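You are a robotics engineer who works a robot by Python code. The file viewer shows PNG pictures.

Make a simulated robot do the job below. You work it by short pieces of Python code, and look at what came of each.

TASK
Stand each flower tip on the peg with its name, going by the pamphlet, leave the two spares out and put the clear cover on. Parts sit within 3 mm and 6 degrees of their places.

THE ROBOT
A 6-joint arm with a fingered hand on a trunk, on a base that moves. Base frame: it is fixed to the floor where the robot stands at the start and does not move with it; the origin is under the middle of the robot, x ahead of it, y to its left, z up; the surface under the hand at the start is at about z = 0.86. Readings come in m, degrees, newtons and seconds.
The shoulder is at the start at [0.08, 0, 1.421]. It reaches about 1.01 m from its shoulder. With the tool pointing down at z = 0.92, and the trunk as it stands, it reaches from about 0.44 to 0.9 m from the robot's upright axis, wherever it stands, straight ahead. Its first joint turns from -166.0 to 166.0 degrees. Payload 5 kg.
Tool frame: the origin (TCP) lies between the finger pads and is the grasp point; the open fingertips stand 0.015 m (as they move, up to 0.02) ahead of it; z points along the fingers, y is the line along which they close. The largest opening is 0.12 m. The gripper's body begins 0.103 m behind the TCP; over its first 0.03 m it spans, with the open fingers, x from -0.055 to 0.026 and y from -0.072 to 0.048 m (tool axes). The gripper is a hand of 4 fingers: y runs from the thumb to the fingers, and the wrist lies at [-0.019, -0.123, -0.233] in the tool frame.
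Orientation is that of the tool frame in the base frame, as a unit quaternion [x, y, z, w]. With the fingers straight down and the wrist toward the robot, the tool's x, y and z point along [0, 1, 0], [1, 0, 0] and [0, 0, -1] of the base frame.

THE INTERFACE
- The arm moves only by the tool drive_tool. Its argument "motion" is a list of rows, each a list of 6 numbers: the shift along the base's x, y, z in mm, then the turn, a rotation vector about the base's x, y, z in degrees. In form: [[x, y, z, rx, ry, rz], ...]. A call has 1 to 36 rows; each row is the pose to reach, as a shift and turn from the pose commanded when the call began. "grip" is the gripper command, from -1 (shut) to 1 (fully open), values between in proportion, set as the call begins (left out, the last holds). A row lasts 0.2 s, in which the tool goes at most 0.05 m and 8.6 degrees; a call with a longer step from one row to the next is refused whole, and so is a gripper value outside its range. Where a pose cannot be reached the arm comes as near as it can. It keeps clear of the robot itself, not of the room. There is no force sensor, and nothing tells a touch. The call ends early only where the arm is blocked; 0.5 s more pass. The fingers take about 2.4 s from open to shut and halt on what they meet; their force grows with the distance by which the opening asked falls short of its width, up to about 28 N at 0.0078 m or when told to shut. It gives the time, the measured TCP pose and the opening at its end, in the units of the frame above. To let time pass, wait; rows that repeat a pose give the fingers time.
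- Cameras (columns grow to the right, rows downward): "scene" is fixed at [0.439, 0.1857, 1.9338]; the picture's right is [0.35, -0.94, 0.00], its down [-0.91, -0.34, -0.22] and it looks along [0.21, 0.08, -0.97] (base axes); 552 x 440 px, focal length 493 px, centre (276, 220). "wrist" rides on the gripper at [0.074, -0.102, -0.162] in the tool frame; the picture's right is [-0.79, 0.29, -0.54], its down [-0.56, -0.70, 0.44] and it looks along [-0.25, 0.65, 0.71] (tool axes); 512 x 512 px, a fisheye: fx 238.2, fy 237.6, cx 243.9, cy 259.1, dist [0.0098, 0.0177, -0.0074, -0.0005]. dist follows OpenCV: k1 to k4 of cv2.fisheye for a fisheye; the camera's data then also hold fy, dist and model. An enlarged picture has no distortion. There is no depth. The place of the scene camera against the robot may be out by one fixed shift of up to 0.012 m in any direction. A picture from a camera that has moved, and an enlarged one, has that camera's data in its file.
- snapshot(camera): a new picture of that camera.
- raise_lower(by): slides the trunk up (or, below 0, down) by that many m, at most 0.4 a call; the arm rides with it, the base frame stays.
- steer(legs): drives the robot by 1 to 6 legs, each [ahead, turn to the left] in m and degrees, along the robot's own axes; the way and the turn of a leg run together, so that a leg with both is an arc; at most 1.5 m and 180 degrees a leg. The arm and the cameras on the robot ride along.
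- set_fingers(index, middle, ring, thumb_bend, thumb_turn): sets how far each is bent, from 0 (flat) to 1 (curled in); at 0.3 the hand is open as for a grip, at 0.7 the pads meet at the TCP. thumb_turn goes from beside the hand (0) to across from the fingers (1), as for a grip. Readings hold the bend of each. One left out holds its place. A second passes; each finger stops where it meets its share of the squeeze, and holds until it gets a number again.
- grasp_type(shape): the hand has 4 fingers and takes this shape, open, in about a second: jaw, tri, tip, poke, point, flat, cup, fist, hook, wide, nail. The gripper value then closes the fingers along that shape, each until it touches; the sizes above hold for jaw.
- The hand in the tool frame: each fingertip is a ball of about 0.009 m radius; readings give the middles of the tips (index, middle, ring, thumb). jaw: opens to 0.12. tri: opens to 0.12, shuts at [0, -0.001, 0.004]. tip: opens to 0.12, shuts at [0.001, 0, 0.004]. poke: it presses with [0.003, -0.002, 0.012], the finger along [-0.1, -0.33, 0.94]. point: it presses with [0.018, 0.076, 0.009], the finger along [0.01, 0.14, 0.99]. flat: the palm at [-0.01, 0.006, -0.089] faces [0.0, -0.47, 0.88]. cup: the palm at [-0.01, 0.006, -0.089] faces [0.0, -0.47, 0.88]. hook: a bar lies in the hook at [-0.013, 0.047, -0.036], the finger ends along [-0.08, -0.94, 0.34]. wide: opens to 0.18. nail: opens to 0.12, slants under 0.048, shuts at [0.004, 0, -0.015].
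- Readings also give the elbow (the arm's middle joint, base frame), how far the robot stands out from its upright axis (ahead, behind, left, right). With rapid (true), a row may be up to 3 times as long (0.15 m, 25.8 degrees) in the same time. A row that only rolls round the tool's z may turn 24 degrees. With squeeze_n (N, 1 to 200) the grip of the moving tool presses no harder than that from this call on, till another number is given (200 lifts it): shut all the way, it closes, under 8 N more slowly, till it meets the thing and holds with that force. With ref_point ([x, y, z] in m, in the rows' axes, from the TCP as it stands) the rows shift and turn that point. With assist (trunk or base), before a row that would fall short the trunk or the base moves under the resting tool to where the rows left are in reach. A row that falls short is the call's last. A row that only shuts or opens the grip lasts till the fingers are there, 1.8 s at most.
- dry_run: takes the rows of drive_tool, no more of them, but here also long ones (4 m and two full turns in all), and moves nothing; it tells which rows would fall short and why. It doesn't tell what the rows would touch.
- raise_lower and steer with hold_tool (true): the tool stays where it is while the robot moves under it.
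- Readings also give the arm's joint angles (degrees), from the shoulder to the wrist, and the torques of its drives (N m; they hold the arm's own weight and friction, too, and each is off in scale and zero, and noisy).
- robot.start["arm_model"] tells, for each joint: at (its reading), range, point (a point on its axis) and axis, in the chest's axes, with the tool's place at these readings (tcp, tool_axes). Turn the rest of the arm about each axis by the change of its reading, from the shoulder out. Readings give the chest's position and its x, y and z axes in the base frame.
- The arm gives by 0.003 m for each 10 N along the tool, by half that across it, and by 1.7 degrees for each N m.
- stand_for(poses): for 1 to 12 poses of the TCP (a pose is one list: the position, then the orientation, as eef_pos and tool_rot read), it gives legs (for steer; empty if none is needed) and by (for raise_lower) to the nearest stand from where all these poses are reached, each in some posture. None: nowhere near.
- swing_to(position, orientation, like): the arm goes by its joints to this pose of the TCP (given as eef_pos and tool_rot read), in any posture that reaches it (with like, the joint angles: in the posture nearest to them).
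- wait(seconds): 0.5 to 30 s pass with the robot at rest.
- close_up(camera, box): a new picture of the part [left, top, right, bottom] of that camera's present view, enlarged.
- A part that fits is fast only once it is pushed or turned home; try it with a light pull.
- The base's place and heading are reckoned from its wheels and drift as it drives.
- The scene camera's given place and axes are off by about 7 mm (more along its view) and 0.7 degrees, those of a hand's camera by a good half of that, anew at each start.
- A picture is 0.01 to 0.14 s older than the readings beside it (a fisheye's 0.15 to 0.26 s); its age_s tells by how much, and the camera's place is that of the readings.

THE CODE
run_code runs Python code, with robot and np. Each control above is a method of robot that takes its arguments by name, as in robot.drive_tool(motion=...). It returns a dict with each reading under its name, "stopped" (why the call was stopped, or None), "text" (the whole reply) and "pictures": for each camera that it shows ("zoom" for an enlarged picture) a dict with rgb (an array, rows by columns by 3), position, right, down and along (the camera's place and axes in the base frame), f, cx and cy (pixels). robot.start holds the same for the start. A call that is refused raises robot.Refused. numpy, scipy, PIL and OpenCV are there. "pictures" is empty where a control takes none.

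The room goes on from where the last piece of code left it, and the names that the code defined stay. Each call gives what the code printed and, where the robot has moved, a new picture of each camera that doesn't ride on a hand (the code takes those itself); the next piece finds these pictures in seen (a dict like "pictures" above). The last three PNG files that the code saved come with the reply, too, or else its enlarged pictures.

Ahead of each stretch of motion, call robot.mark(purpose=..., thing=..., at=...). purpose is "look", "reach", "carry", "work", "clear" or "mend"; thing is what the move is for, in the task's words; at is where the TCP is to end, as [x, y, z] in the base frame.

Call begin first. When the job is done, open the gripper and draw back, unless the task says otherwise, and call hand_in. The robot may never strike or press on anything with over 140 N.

Request:
begin()

```text
The code runs in /workdir/runs/start0.
t: 0.0
eef_pos: [0.4346, 0.569, 1.1791]
tool_rot: [0.707, 0.708, 0.001, 0.0]
width: 0.1194
shape: jaw
bend: [0.3, 0.3, 0.3, 0.3, 0.97]
fingertips: [[0.0085, 0.0683, 0.004], [-0.0135, 0.0689, 0.0055], [-0.0362, 0.0692, -0.0001], [0.0002, -0.069, 0.0017]]
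joint angles: [-67.1, 49.9, 0.0, 87.4, -37.9, -115.2, 43.7]
joint torques: [0.37, 29.27, 0.32, 9.2, -0.81, 0.99, 0.31]
elbow: [0.2106, 0.3086, 1.1883]
trunk travel left (down, up): [-0.7, 0.14]
robot x, y, heading: [-0.0002, -0.0017, -0.3]
stands out: [0.527, 0.296, 0.659, 0.338]
chest position: [-0.0003, -0.001, 1.4207]
chest axes: [[1.0, 0.0, -0.0001], [0.0, 1.0, -0.0002], [0.0001, 0.0002, 1.0]]
at 0 s; pictures: scene
```

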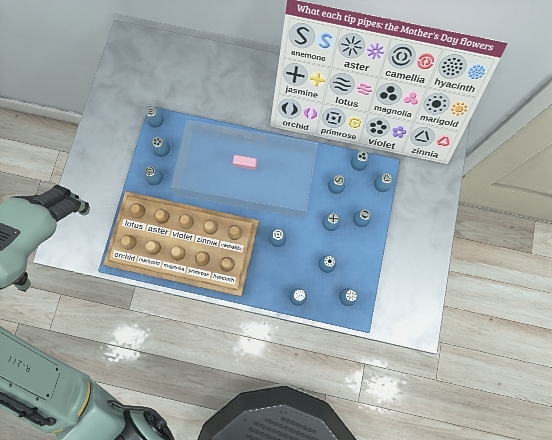

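```python
from PIL import Image
import cv2, json
print({k:v for k,v in robot.start.items() if k not in('pictures','text')})
p=robot.start['pictures']
for k in p: print(k,{a:b for a,b in p[k].items() if a!='rgb'})
def save(r,name,key='zoom'):
    Image.fromarray(np.array(r['pictures'][key]['rgb']).astype(np.uint8)).save(name)
r=robot.close_up(camera='scene',box=[265,0,515,170]); save(r,'pam.png'); print({a:b for a,b in r['pictures']['zoom'].items() if a!='rgb'}, r['pictures']['zoom']['rgb'].shape)
r=robot.close_up(camera='scene',box=[95,180,270,310]); save(r,'board.png')
r=robot.close_up(camera='scene',box=[255,140,415,320]); save(r,'tipsR.png')
```

```text
{'stopped': None, 't': 0.0, 'eef_pos': [0.4346, 0.569, 1.1791], 'tool_rot': [0.707, 0.708, 0.001, 0.0], 'width': 0.1194, 'shape': 'jaw', 'bend': [0.3, 0.3, 0.3, 0.3, 0.97], 'fingertips': [[0.0085, 0.0683, 0.004], [-0.0135, 0.0689, 0.0055], [-0.0362, 0.0692, -0.0001], [0.0002, -0.069, 0.0017]], 'joint angles': [-67.1, 49.9, 0.0, 87.4, -37.9, -115.2, 43.7], 'joint torques': [0.37, 29.27, 0.32, 9.2, -0.81, 0.99, 0.31], 'elbow': [0.2106, 0.3086, 1.1883], 'trunk travel left (down, up)': [-0.7, 0.14], 'robot x, y, heading': [-0.0002, -0.0017, -0.3], 'stands out': [0.527, 0.296, 0.659, 0.338], 'chest position': [-0.0003, -0.001, 1.4207], 'chest axes': [[1.0, 0.0, -0.0001], [0.0, 1.0, -0.0002], [0.0001, 0.0002, 1.0]], 'arm_model': {'at': [-67.12, 49.86, 0.0, 87.42, -37.87, -115.17, 43.75], 'range': [[-164.0, 164.0], [-66.0, 124.0], [0.0, 0.0], [2.0, 147.0], [-164.0, 164.0], [-115.0, 115.0], [-172.0, 172.0]], 'point': [[0.0799, -0.0003, 0.1051], [0.0799, -0.0003, 0.0001], [0.1162, 0.0857, -0.0786], [0.2106, 0.3095, -0.2327], [0.2504, 0.4036, -0.1791], [0.3113, 0.5481, -0.0093], [0.3536, 0.5482, -0.0651]], 'axis': [[0.0001, 0.0002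, -1.0], [0.9213, -0.3888, 0.0], [0.0, 0.0, 0.0], [0.9213, -0.3888, 0.0], [0.2637, 0.625, 0.7347], [0.552, -0.7224, 0.4164], [0.6038, 0.0019, -0.7972]], 'slides': [False, False, False, False, False, False, False], 'tcp': [0.4348, 0.568, -0.2419], 'tool_axes': [[-0.0011, 1.0, 0.0016], [1.0, 0.0011, 0.0025], [0.0025, 0.0016, -1.0]]}}
scene {'position': array([0.439 , 0.1857, 1.9338]), 'right': array([ 0.3488, -0.9372,  0.    ]), 'down': array([-0.9132, -0.3399, -0.2248]), 'along': array([ 0.2106,  0.0784, -0.9744]), 'f': 493.2, 'cx': 276.0, 'cy': 220.0, 'age_s': 0.09}
wrist {'position': array([0.3331, 0.6421, 1.3388]), 'right': array([ 0.287 , -0.7903,  0.5414]), 'down': array([-0.6995, -0.559 , -0.4454]), 'along': array([ 0.6546, -0.2509, -0.7131]), 'f': 238.2, 'cx': 243.9, 'cy': 259.1, 'fy': 237.6, 'dist': array([ 0.0098,  0.0177, -0.0074, -0.0005]), 'model': 'fisheye', 'age_s': 0.201}
{'position': array([0.439 , 0.1857, 1.9338]), 'right': array([ 0.3488, -0.9372,  0.    ]), 'down': array([-0.9132, -0.3399, -0.2248]), 'along': array([ 0.2106,  0.0784, -0.9744]), 'f': 1088.9, 'cx': 24.3, 'cy': 485.8, 'age_s': 0.09} (440, 552, 3)
at 0 s; pictures: pam.png, board.png, tipsR.png
```

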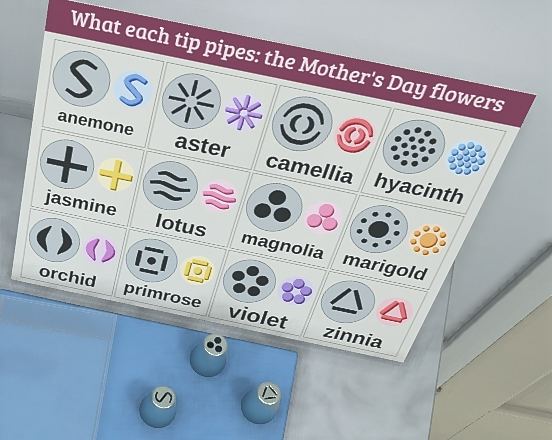

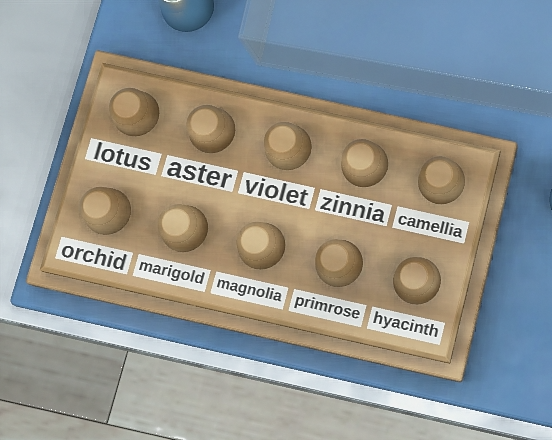

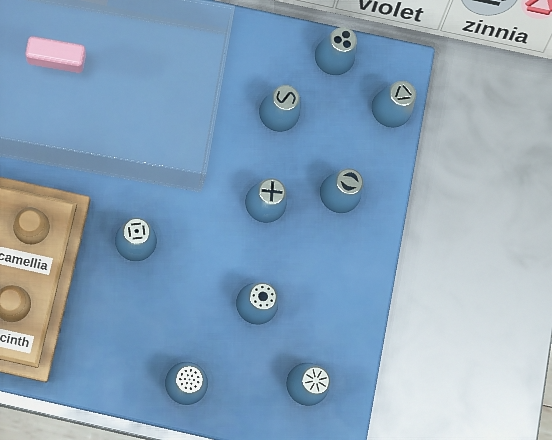

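```python
r=robot.close_up(camera='scene',box=[110,100,202,192]); save(r,'tipsL.png')
r=robot.close_up(camera='scene',box=[160,100,335,230]); save(r,'cover.png')
r=robot.snapshot(camera='wrist'); save(r,'w.png','wrist')
```

```text
at 0 s; pictures: tipsL.png, cover.png, w.png
```

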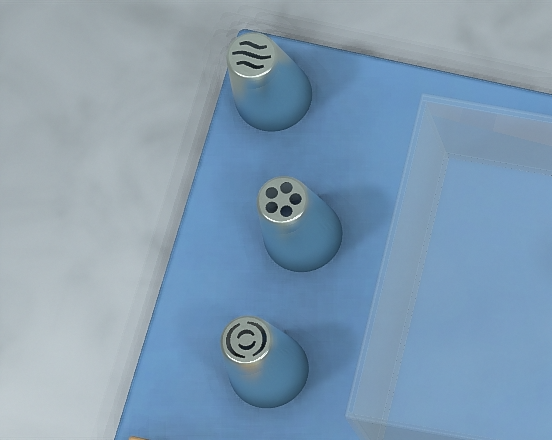

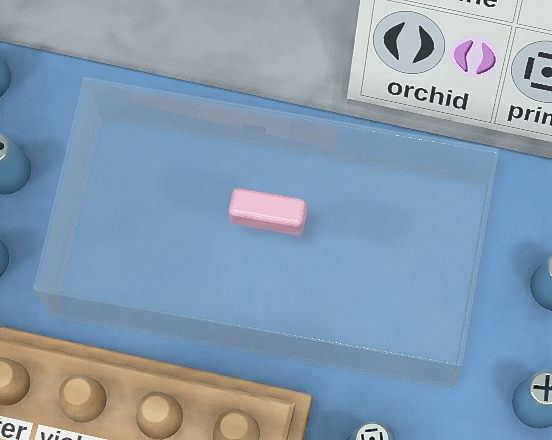

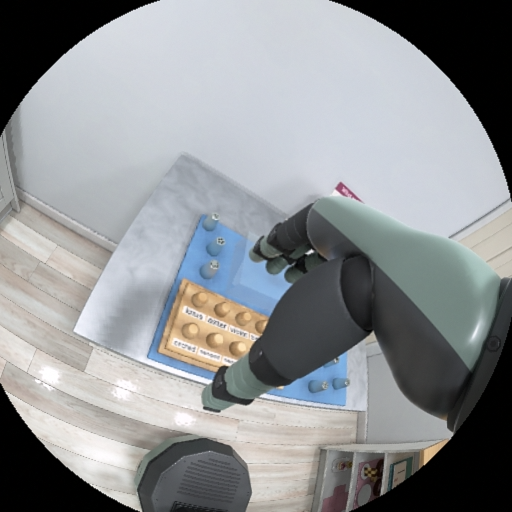

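```python
from scipy.spatial.transform import Rotation as Rot
SC={k:np.array(v) if k!='rgb' else None for k,v in robot.start['pictures']['scene'].items()}
def zoom(cam,box):
    r=robot.close_up(camera=cam,box=[int(b) if float(b).is_integer() else float(b) for b in box]); return r['pictures']['zoom']
def ray(pic,u,v):
    if pic.get('model',None)=='fisheye':
        K=np.array([[pic['f'],0,pic['cx']],[0,pic['fy'],pic['cy']],[0,0,1.]])
        xy=cv2.fisheye.undistortPoints(np.array([[[u,v]]],float),K,np.array(pic['dist'],float))[0,0]
        x,y=xy
    else:
        x=(u-pic['cx'])/pic['f']; y=(v-pic['cy'])/pic['f']
    d=np.array(pic['right'])*x+np.array(pic['down'])*y+np.array(pic['along'])
    return np.array(pic['position'],float),d/np.linalg.norm(d)
def atz(pic,u,v,z):
    o,d=ray(pic,u,v); return o+d*(z-o[2])/d[2]
def proj(pic,P):
    P=np.atleast_2d(P)-np.array(pic['position'])
    x=P@np.array(pic['right']);y=P@np.array(pic['down']);z=P@np.array(pic['along'])
    if pic.get('model',None)=='fisheye':
        r=np.hypot(x,y); th=np.arctan2(r,z); k=pic['dist']
        td=th*(1+k[0]*th**2+k[1]*th**4+k[2]*th**6+k[3]*th**8)
        return np.c_[pic['cx']+pic['f']*td*x/r,pic['cy']+pic['fy']*td*y/r]
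    return np.c_[pic['cx']+pic['f']*x/z,pic['cy']+pic['f']*y/z]
def show(pic,name,scale=1):
    im=Image.fromarray(np.array(pic['rgb']).astype(np.uint8))
    if scale!=1: im=im.resize((int(im.width*scale),int(im.height*scale)),Image.BICUBIC)
    im.save(name)
Z={}
Z['A']=zoom('scene',[100,185,192,258]); Z['B']=zoom('scene',[175,205,267,278]); Z['C']=zoom('scene',[280,245,372,318])
for k in 'ABC': show(Z[k],f'z{k}.png',2); print({a:b for a,b in Z[k].items() if a in('f','cx','cy')})
```

```text
{'f': 2959.0, 'cx': 1056.0, 'cy': 211.0}
{'f': 2959.0, 'cx': 606.0, 'cy': 91.0}
{'f': 2959.0, 'cx': -24.0, 'cy': -149.0}
at 0 s; pictures: zA.png, zB.png, zC.png
```

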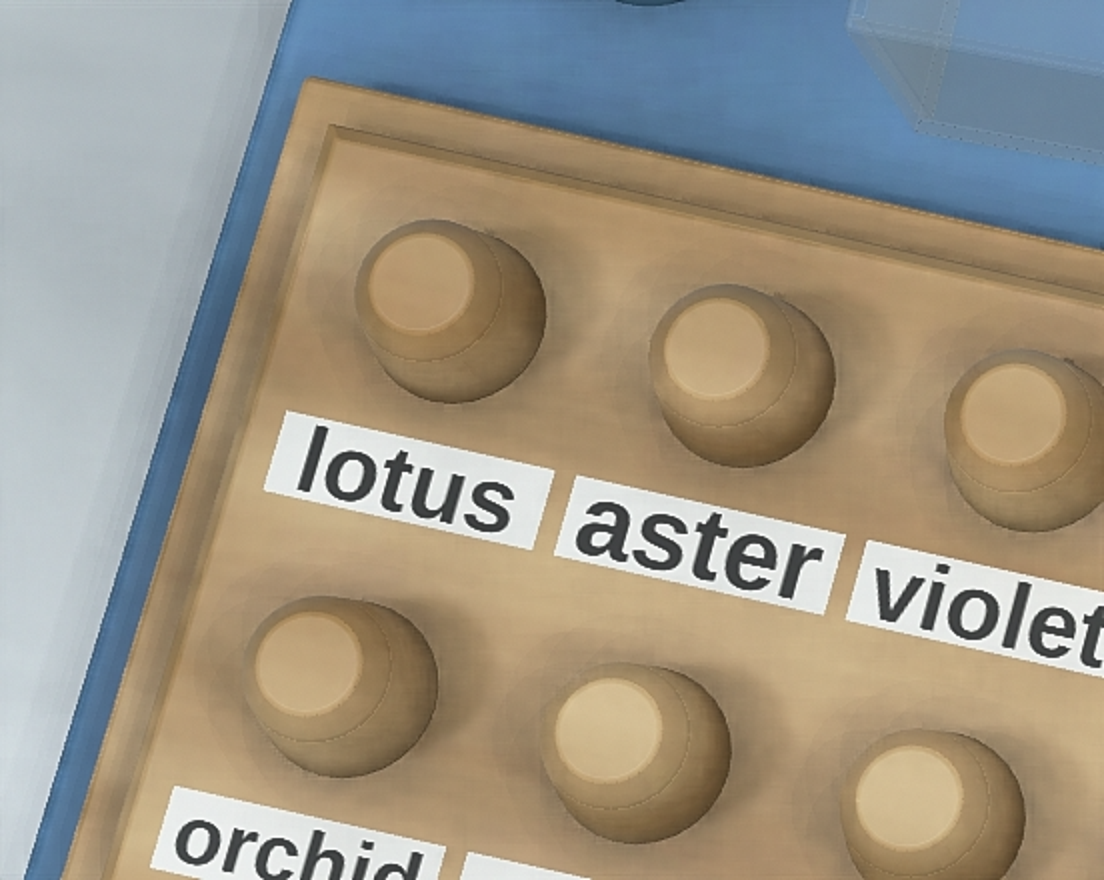

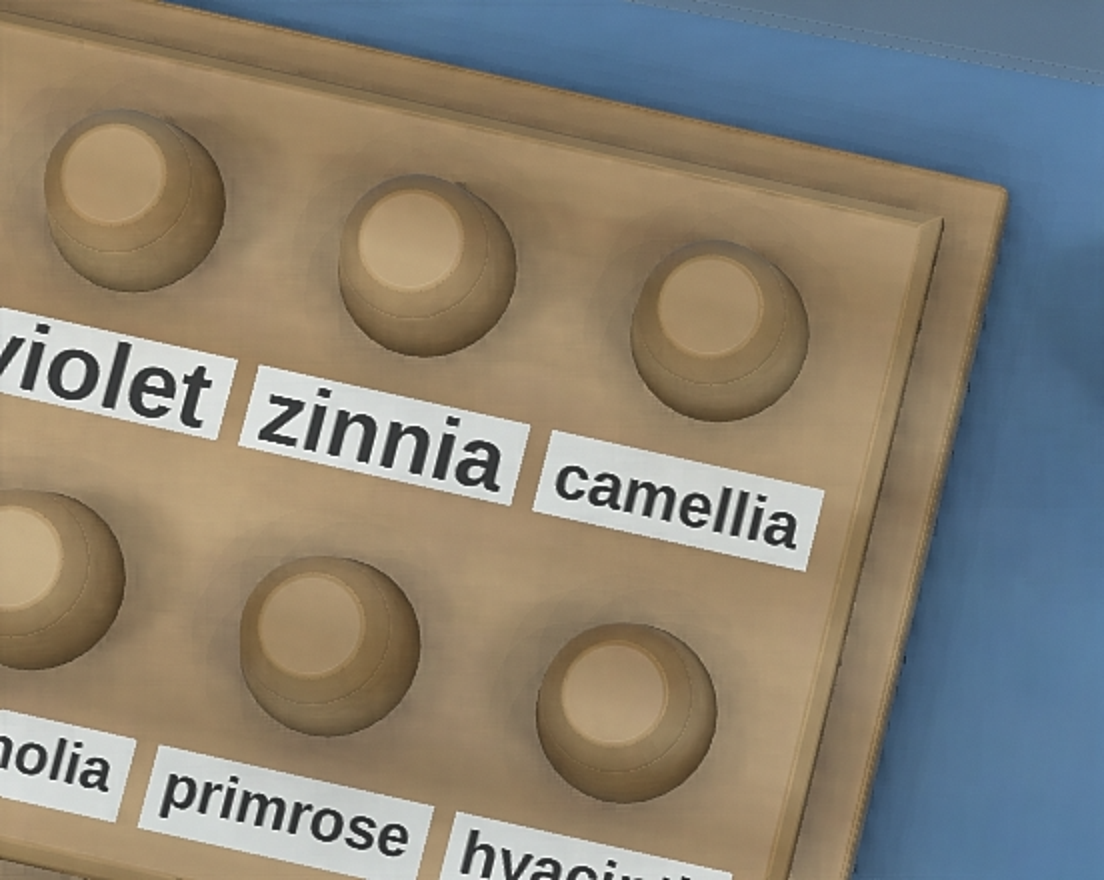

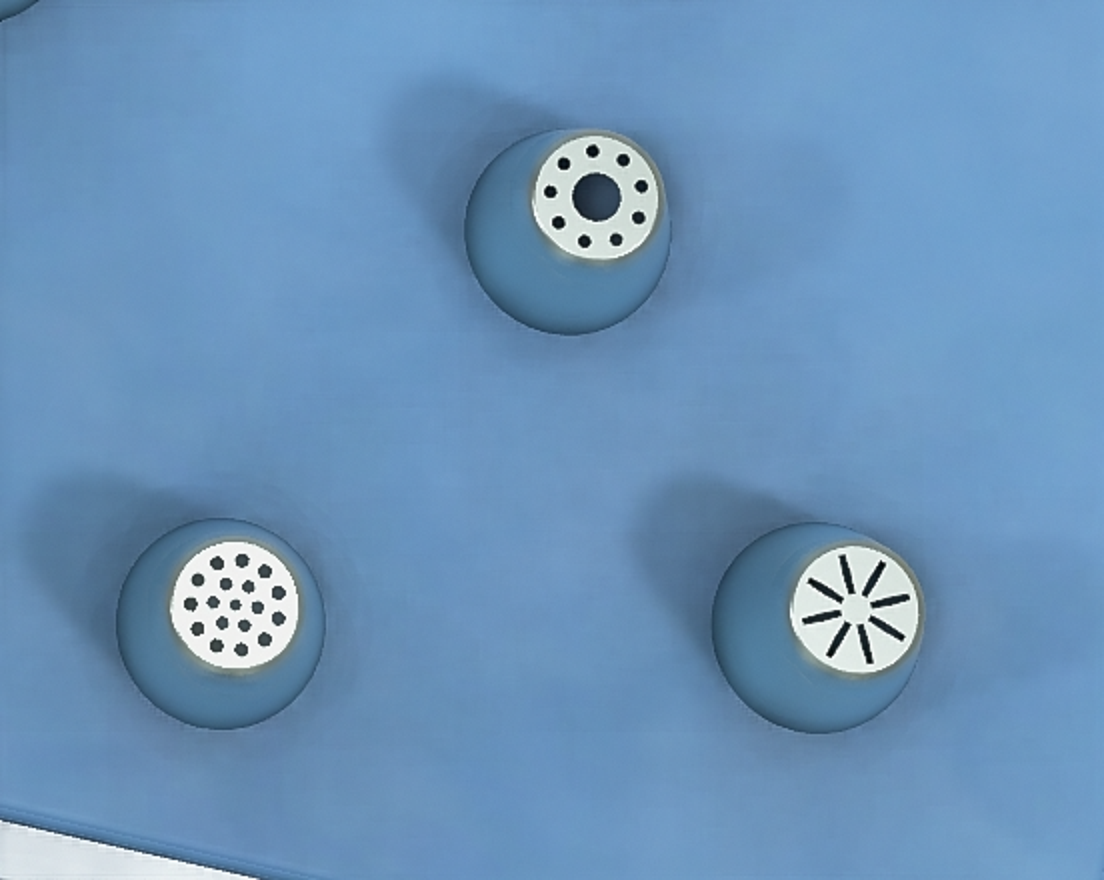

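```python
Z['D']=zoom('scene',[315,140,407,213]); Z['E']=zoom('scene',[265,190,357,263]); Z['F']=zoom('scene',[120,102,227,187]);Z['G']=zoom('scene',[320,180,412,253]);Z['H']=zoom('scene',[170,235,262,308]);Z['I']=zoom('scene',[95,215,187,288])
for k in 'DEF': show(Z[k],f'z{k}.png',2); print({a:b for a,b in Z[k].items() if a in('f','cx','cy')})
```

```text
{'f': 2959.0, 'cx': -234.0, 'cy': 481.0}
{'f': 2959.0, 'cx': 66.0, 'cy': 181.0}
{'f': 2544.2, 'cx': 804.8, 'cy': 609.5}
at 0 s; pictures: zD.png, zE.png, zF.png
```

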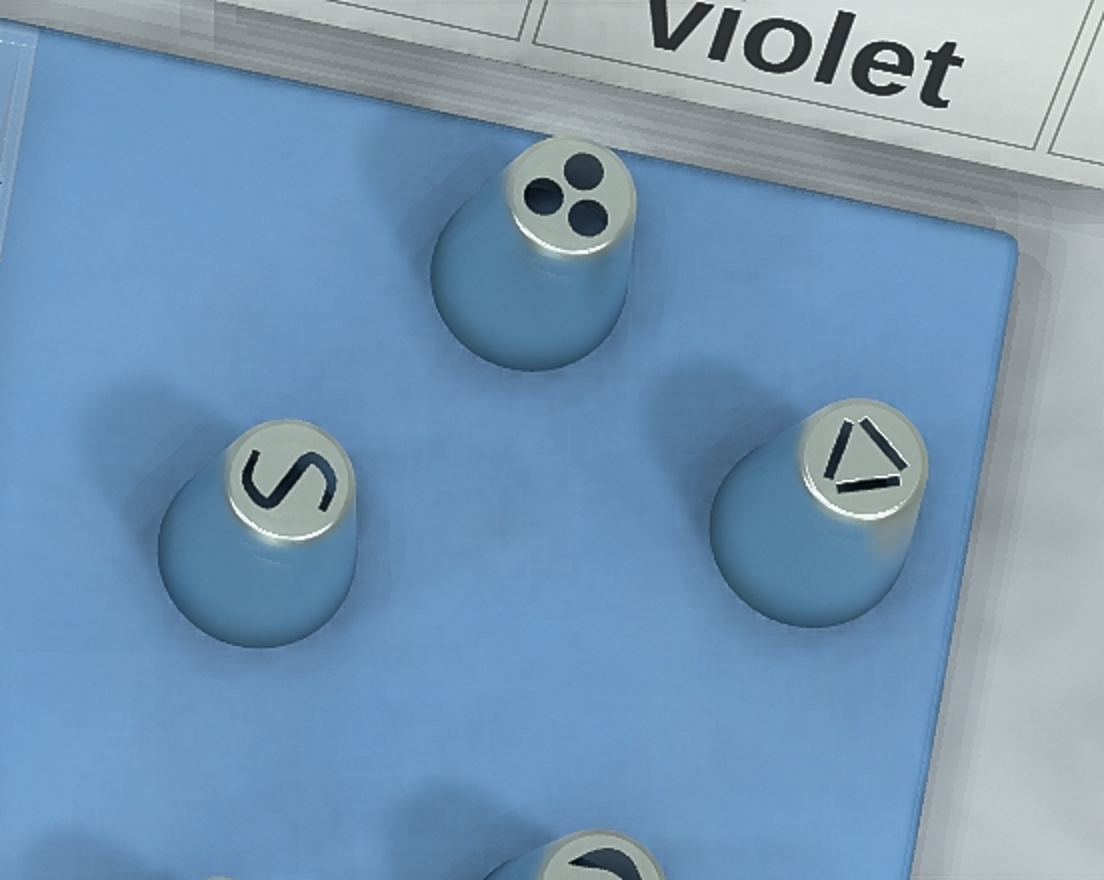

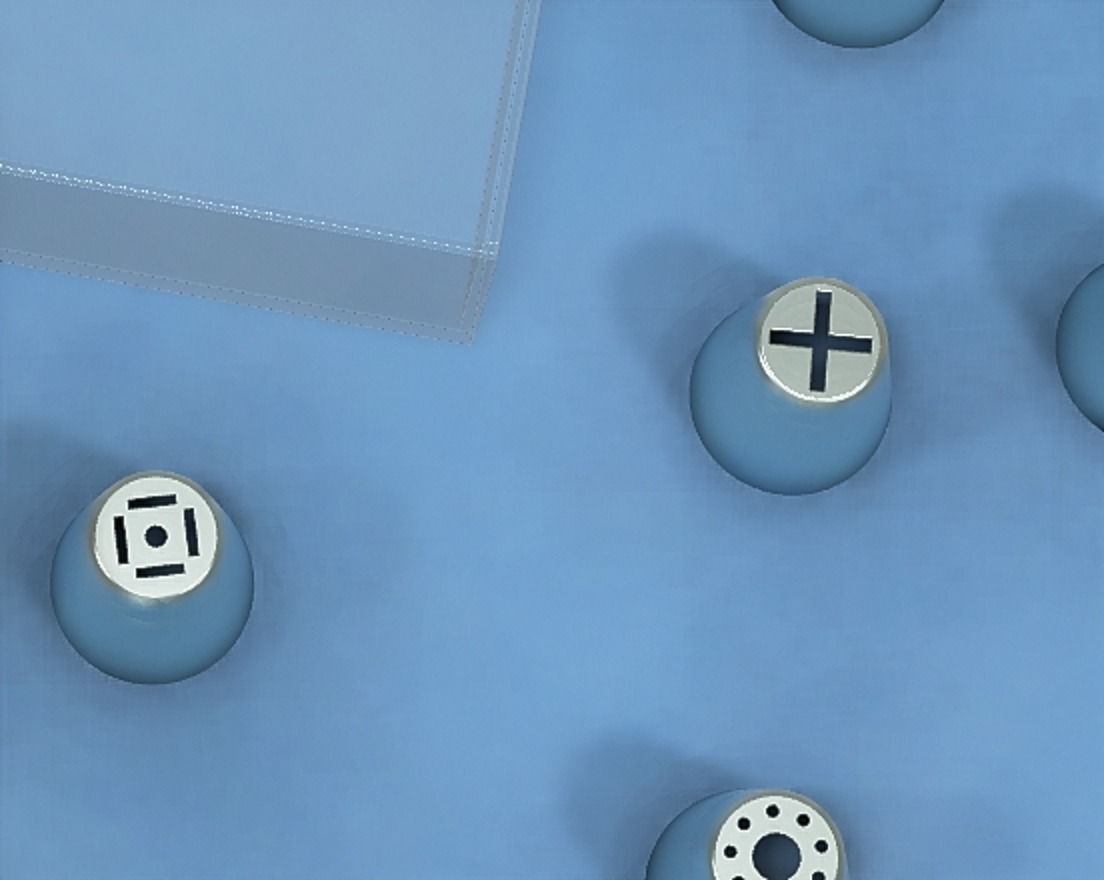

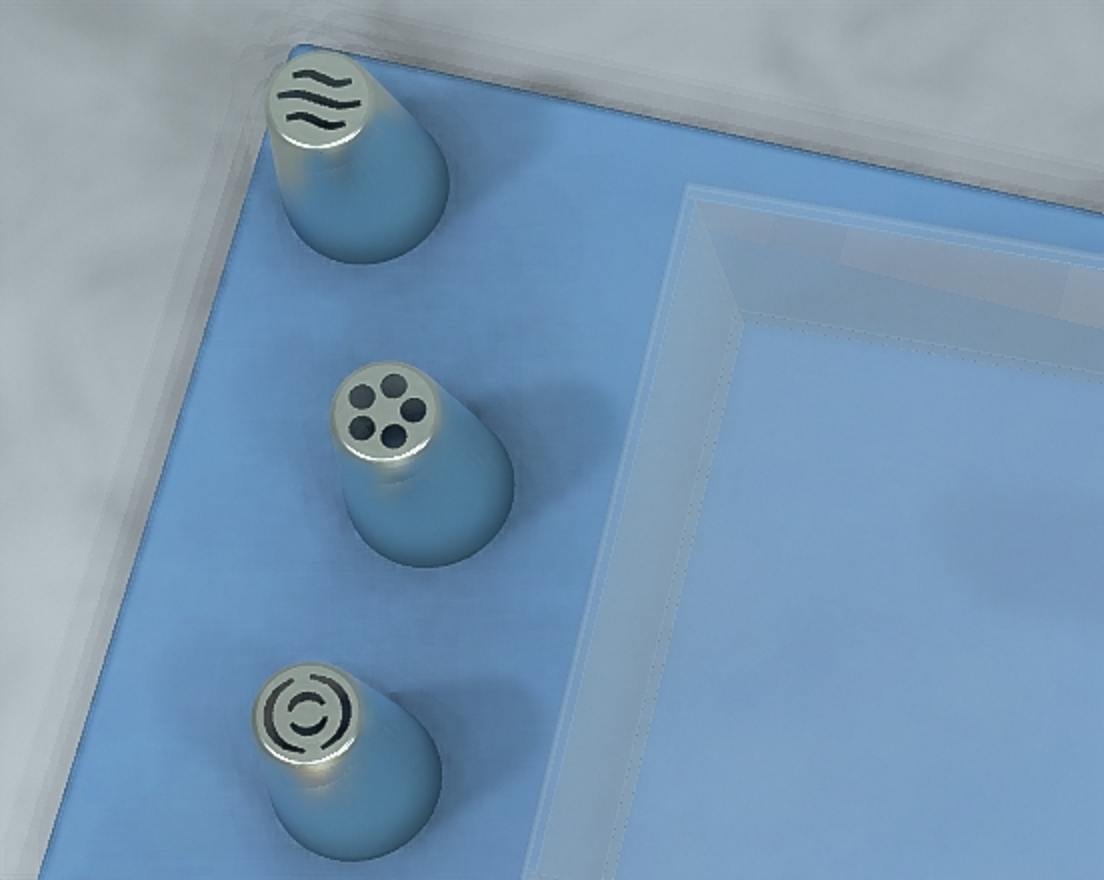

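```python
W0={}
W0['a']=zoom('wrist',[150,265,270,385]); W0['b']=zoom('wrist',[170,200,260,290]); W0['c']=zoom('wrist',[280,330,370,420])
for k in 'abc': show(W0[k],f'w{k}.png',2); print({a:b for a,b in W0[k].items() if a!='rgb'})
```

```text
{'position': array([0.3331, 0.6421, 1.3388]), 'right': array([ 0.287 , -0.7903,  0.5414]), 'down': array([-0.6995, -0.559 , -0.4454]), 'along': array([ 0.6546, -0.2509, -0.7131]), 'f': 864.3, 'cx': 402.0, 'cy': -21.9, 'age_s': 0.201}
{'position': array([0.3331, 0.6421, 1.3388]), 'right': array([ 0.287 , -0.7903,  0.5414]), 'down': array([-0.6995, -0.559 , -0.4454]), 'along': array([ 0.6546, -0.2509, -0.7131]), 'f': 1288.8, 'cx': 422.0, 'cy': 337.7, 'age_s': 0.201}
{'position': array([0.3331, 0.6421, 1.3388]), 'right': array([ 0.287 , -0.7903,  0.5414]), 'down': array([-0.6995, -0.559 , -0.4454]), 'along': array([ 0.6546, -0.2509, -0.7131]), 'f': 876.2, 'cx': -119.0, 'cy': -271.2, 'age_s': 0.201}
at 0 s; pictures: wa.png, wb.png, wc.png
```

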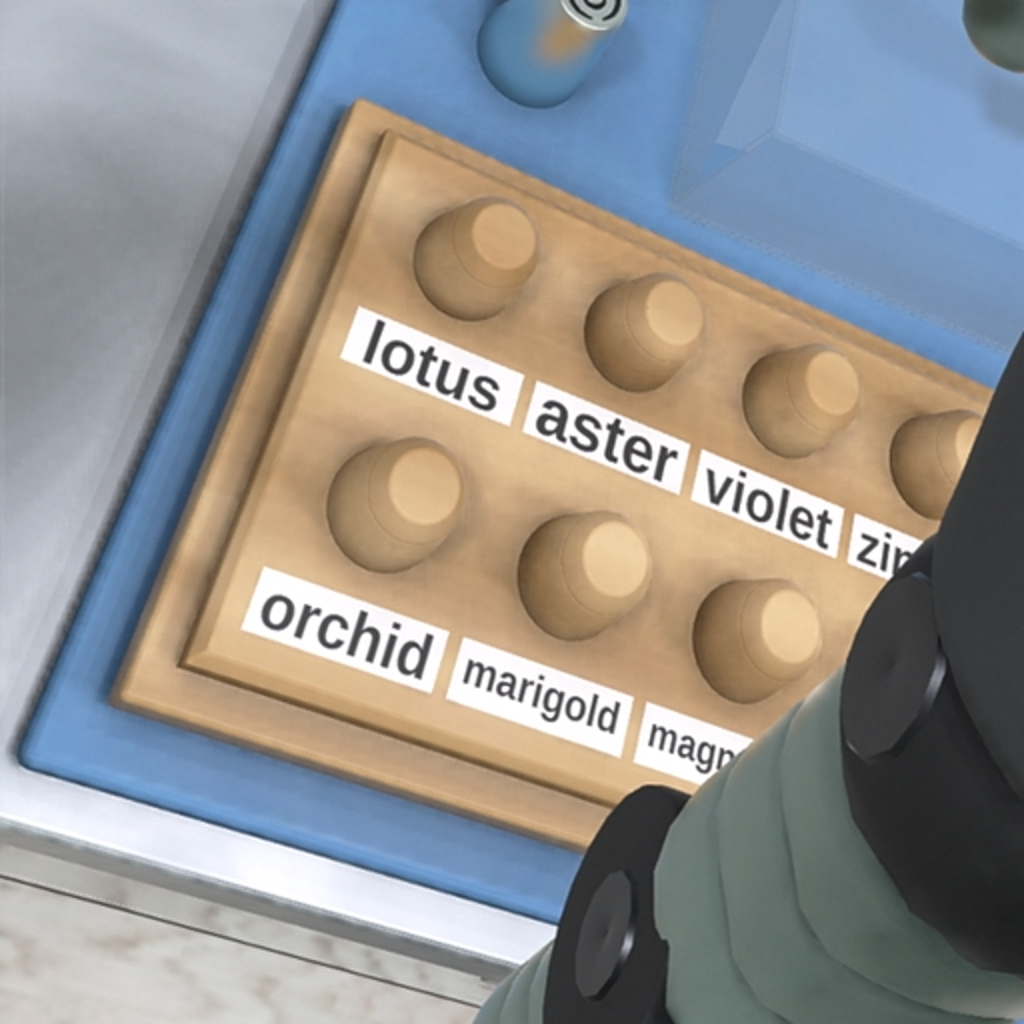

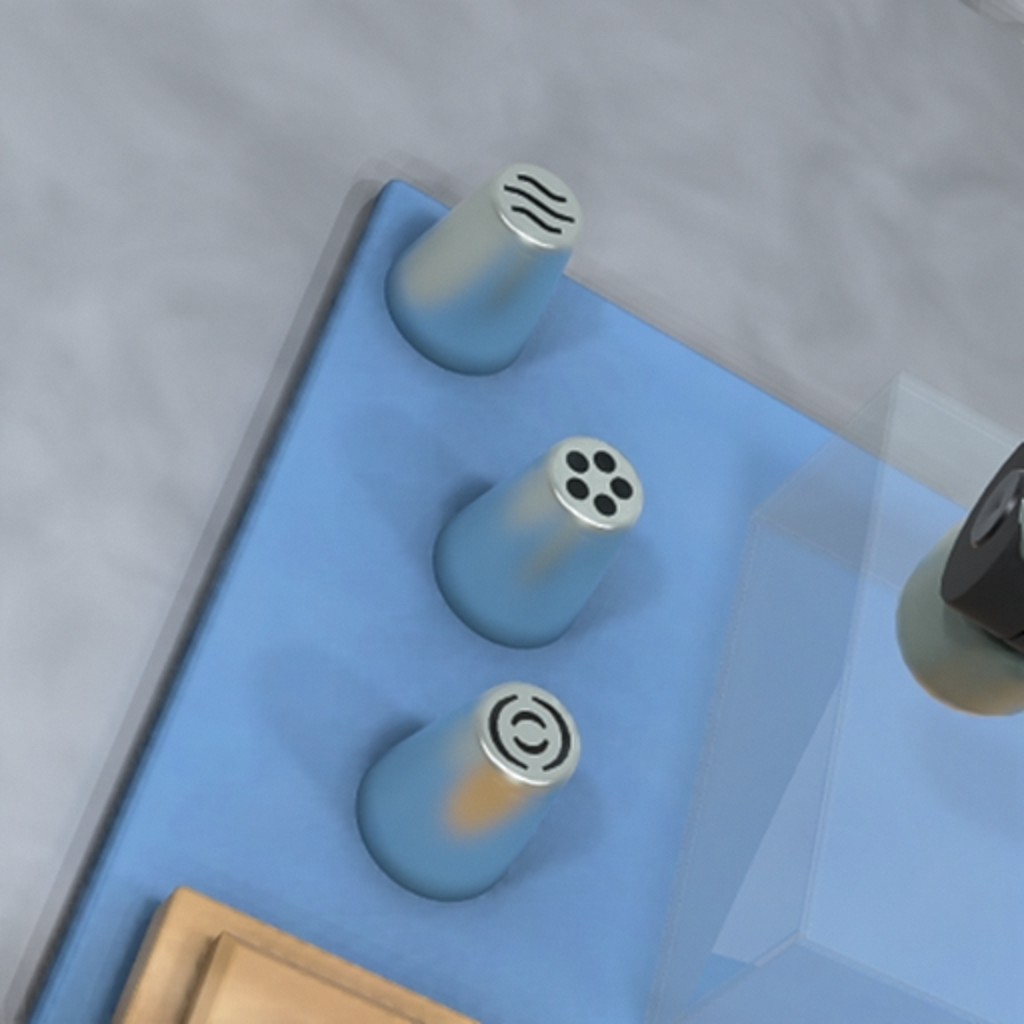

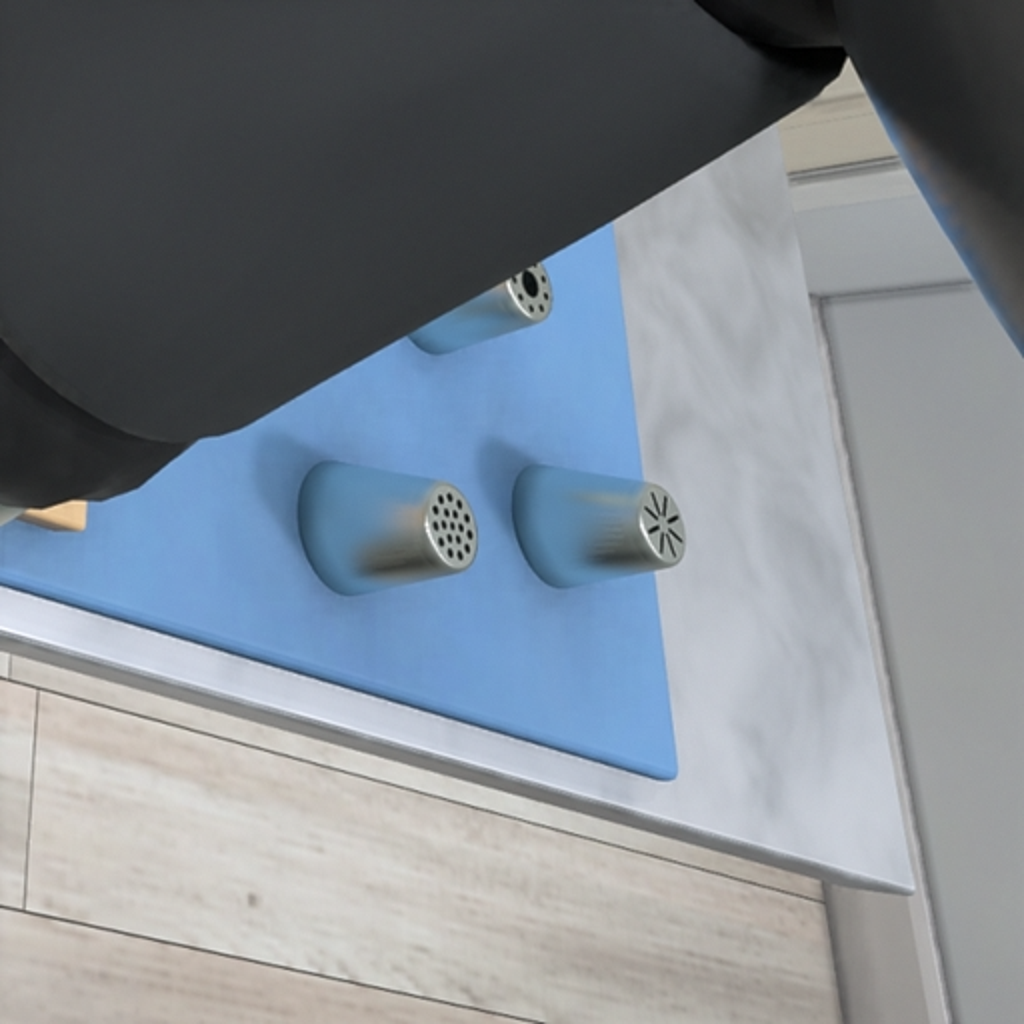

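```python
show(Z['G'],'zG.png',2);show(Z['H'],'zH.png',2);show(Z['I'],'zI.png',2)
sc_obs={'t_lotus':('F',319,99),'t_violet':('F',385,411),'t_camellia':('F',307,713),'t_magnolia':('D',571,194),'t_anemone':('D',290,480),'t_zinnia':('D',864,459),
't_jasmine':('E',821,340),'t_primrose':('E',156,536),'t_marigold':('C',597,197),'t_hyacinth':('C',235,605),'t_aster':('C',856,609),
'p_lotus':('A',421,283),'p_aster':('A',716,347),'p_violet':('A',1014,413),'p_orchid':('A',308,664),'p_marigold':('A',608,730),'p_magnolia':('A',909,798),
'p_zinnia':('B',411,238),'p_camellia':('B',711,304),'p_primrose':('B',311,625),'p_hyacinth':('B',614,693)}
w_obs={'p_lotus':('a',504,235),'p_aster':('a',674,311),'p_violet':('a',832,381),'p_orchid':('a',424,484),'p_marigold':('a',615,563),'p_magnolia':('a',790,627),
't_lotus':('b',539,205),'t_violet':('b',596,482),'t_camellia':('b',530,733),'t_hyacinth':('c',452,526),'t_aster':('c',663,525),'t_marigold':('c',531,285)}
def tri(rays):
    A=np.zeros((3,3));b=np.zeros(3)
    for o,d in rays:
        M=np.eye(3)-np.outer(d,d);A+=M;b+=M@o
    P=np.linalg.solve(A,b)
    return P,[np.linalg.norm(np.cross(P-o,d)) for o,d in rays]
for k in w_obs:
    a=sc_obs[k];b=w_obs[k]
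    P,e=tri([ray(Z[a[0]],a[1]/2,a[2]/2),ray(W0[b[0]],b[1]/2,b[2]/2)])
    print(k,P.round(4),np.round(e,4))
```

```text
p_lotus [0.571  0.5496 0.9256] [0.007 0.007]
p_aster [0.578  0.4961 0.9276] [0.007 0.007]
p_violet [0.5851 0.4427 0.9291] [0.0067 0.0067]
p_orchid [0.5008 0.5399 0.9277] [0.0076 0.0076]
p_marigold [0.5074 0.4861 0.9297] [0.0082 0.0082]
p_magnolia [0.5149 0.4331 0.931 ] [0.0076 0.0076]
t_lotus [0.7914 0.6115 0.9167] [0.0044 0.0044]
t_violet [0.7293 0.5687 0.9177] [0.0052 0.0052]
t_camellia [0.6606 0.5565 0.9187] [0.0061 0.0061]
t_hyacinth [0.5201 0.1656 0.9305] [0.0066 0.0066]
t_aster [0.5562 0.0678 0.9316] [0.0062 0.0062]
t_marigold [0.6071 0.1308 0.9309] [0.0061 0.0061]
at 0 s; pictures: zG.png, zH.png, zI.png
```

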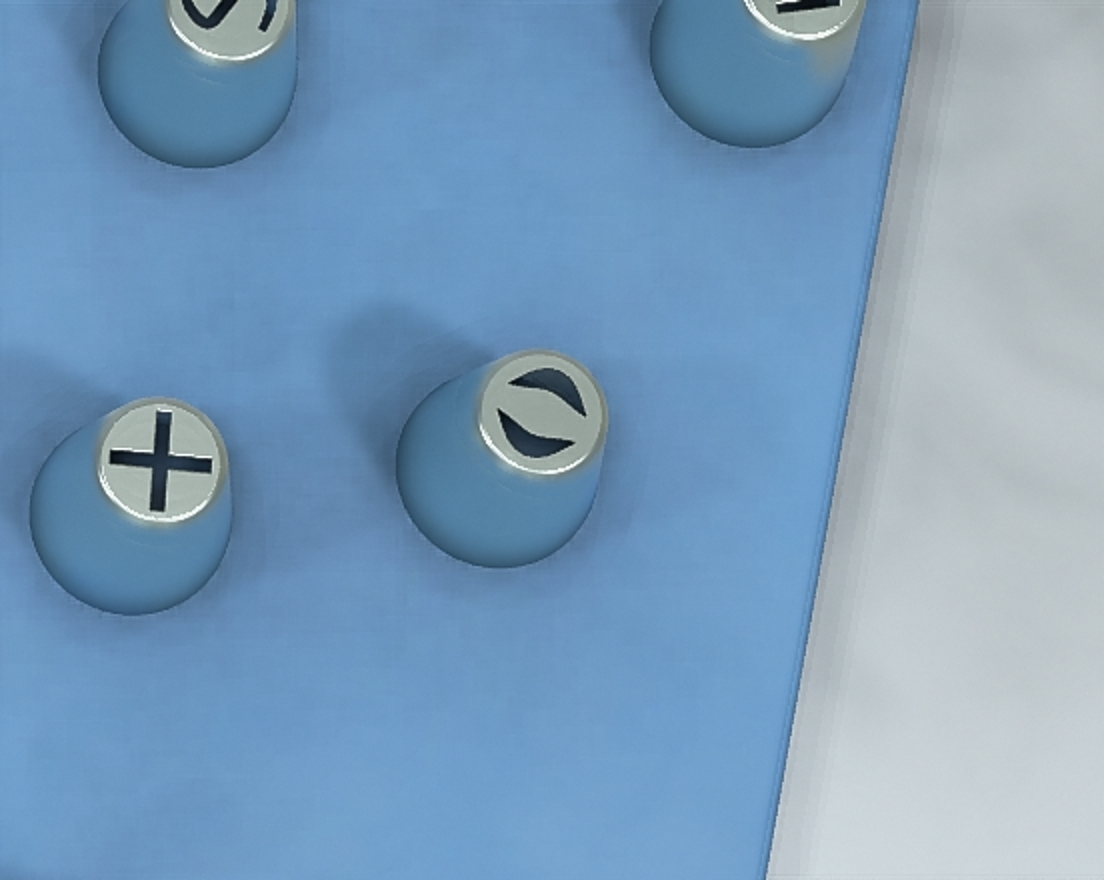

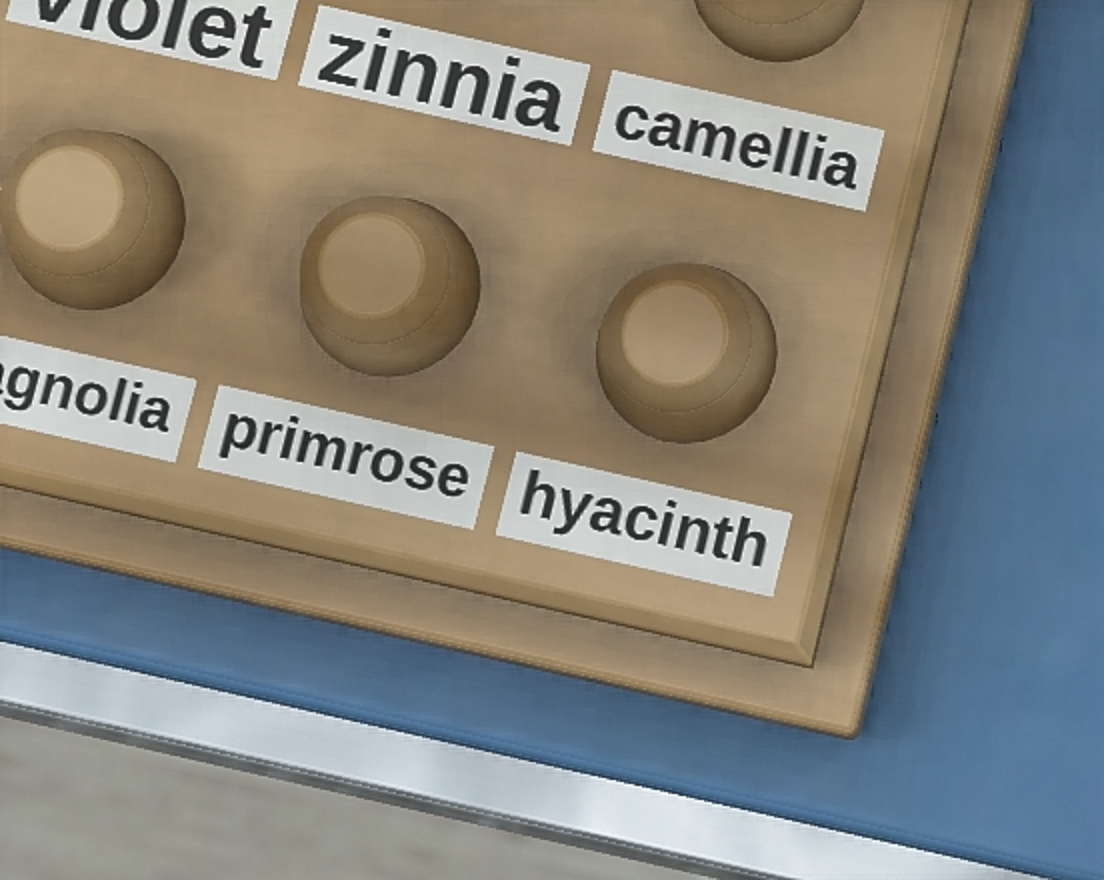

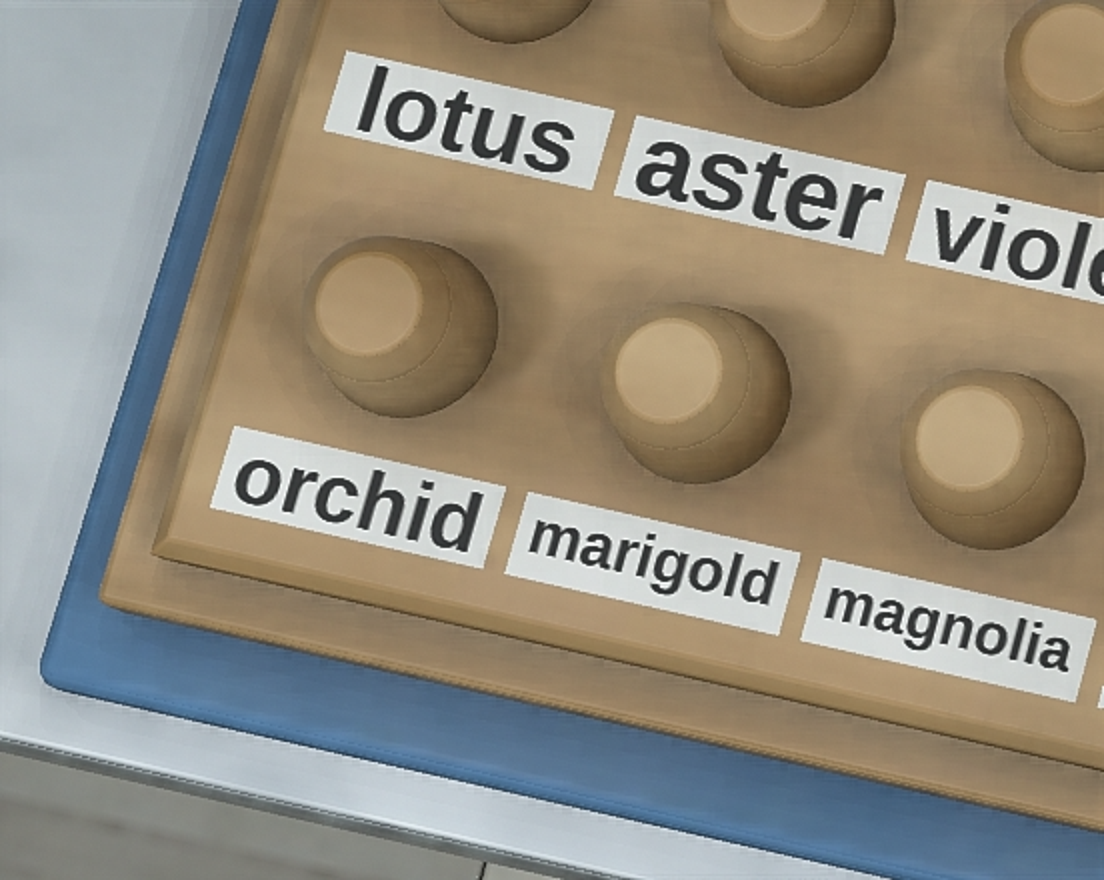

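```python
from PIL import ImageDraw
def tipsW(r):
    R=Rot.from_quat(r['tool_rot']); return np.array(r['eef_pos'])+R.apply(np.array(r['fingertips']))
def overlay(pic,name,pts,scale=2,rad=None,col=(255,0,0),lines=()):
    im=Image.fromarray(np.array(pic['rgb']).astype(np.uint8)); im=im.resize((int(im.width*scale),int(im.height*scale)),Image.BICUBIC)
    d=ImageDraw.Draw(im)
    for P in pts:
        u,v=proj(pic,P)[0]*scale
        d.line([u-4,v,u+4,v],fill=col);d.line([u,v-4,u,v+4],fill=col)
        if rad:
            dv=np.array(P)-pic['position']; dv/=np.linalg.norm(dv); a=np.cross(dv,[0.3,1,0.1]);a/=np.linalg.norm(a);b=np.cross(dv,a)
            t=np.linspace(0,2*np.pi,40); C=proj(pic,np.array(P)+rad*(np.outer(np.cos(t),a)+np.outer(np.sin(t),b)))*scale
            d.line([tuple(c) for c in C],fill=col)
    for L in lines:
        d.line([tuple(c) for c in proj(pic,np.array(L))*scale],fill=(0,255,0))
    im.save(name)
T0=tipsW(robot.start);print(T0)
Z['h']=zoom('scene',[0,175,150,295]); overlay(Z['h'],'zh.png',T0,rad=0.009)
W0['d']=zoom('wrist',[235,215,325,305]); overlay(W0['d'],'wd.png',T0,rad=0.009)
W0['e']=zoom('wrist',[185,340,275,430]); overlay(W0['e'],'we.png',T0,rad=0.009)
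```

```text
[[0.50289349 0.57760211 1.17520862]
 [0.50352673 0.55560512 1.1736784 ]
 [0.50385092 0.53289767 1.17924675]
 [0.36560226 0.56910495 1.17730269]]
at 0 s; pictures: zh.png, wd.png, we.png
```

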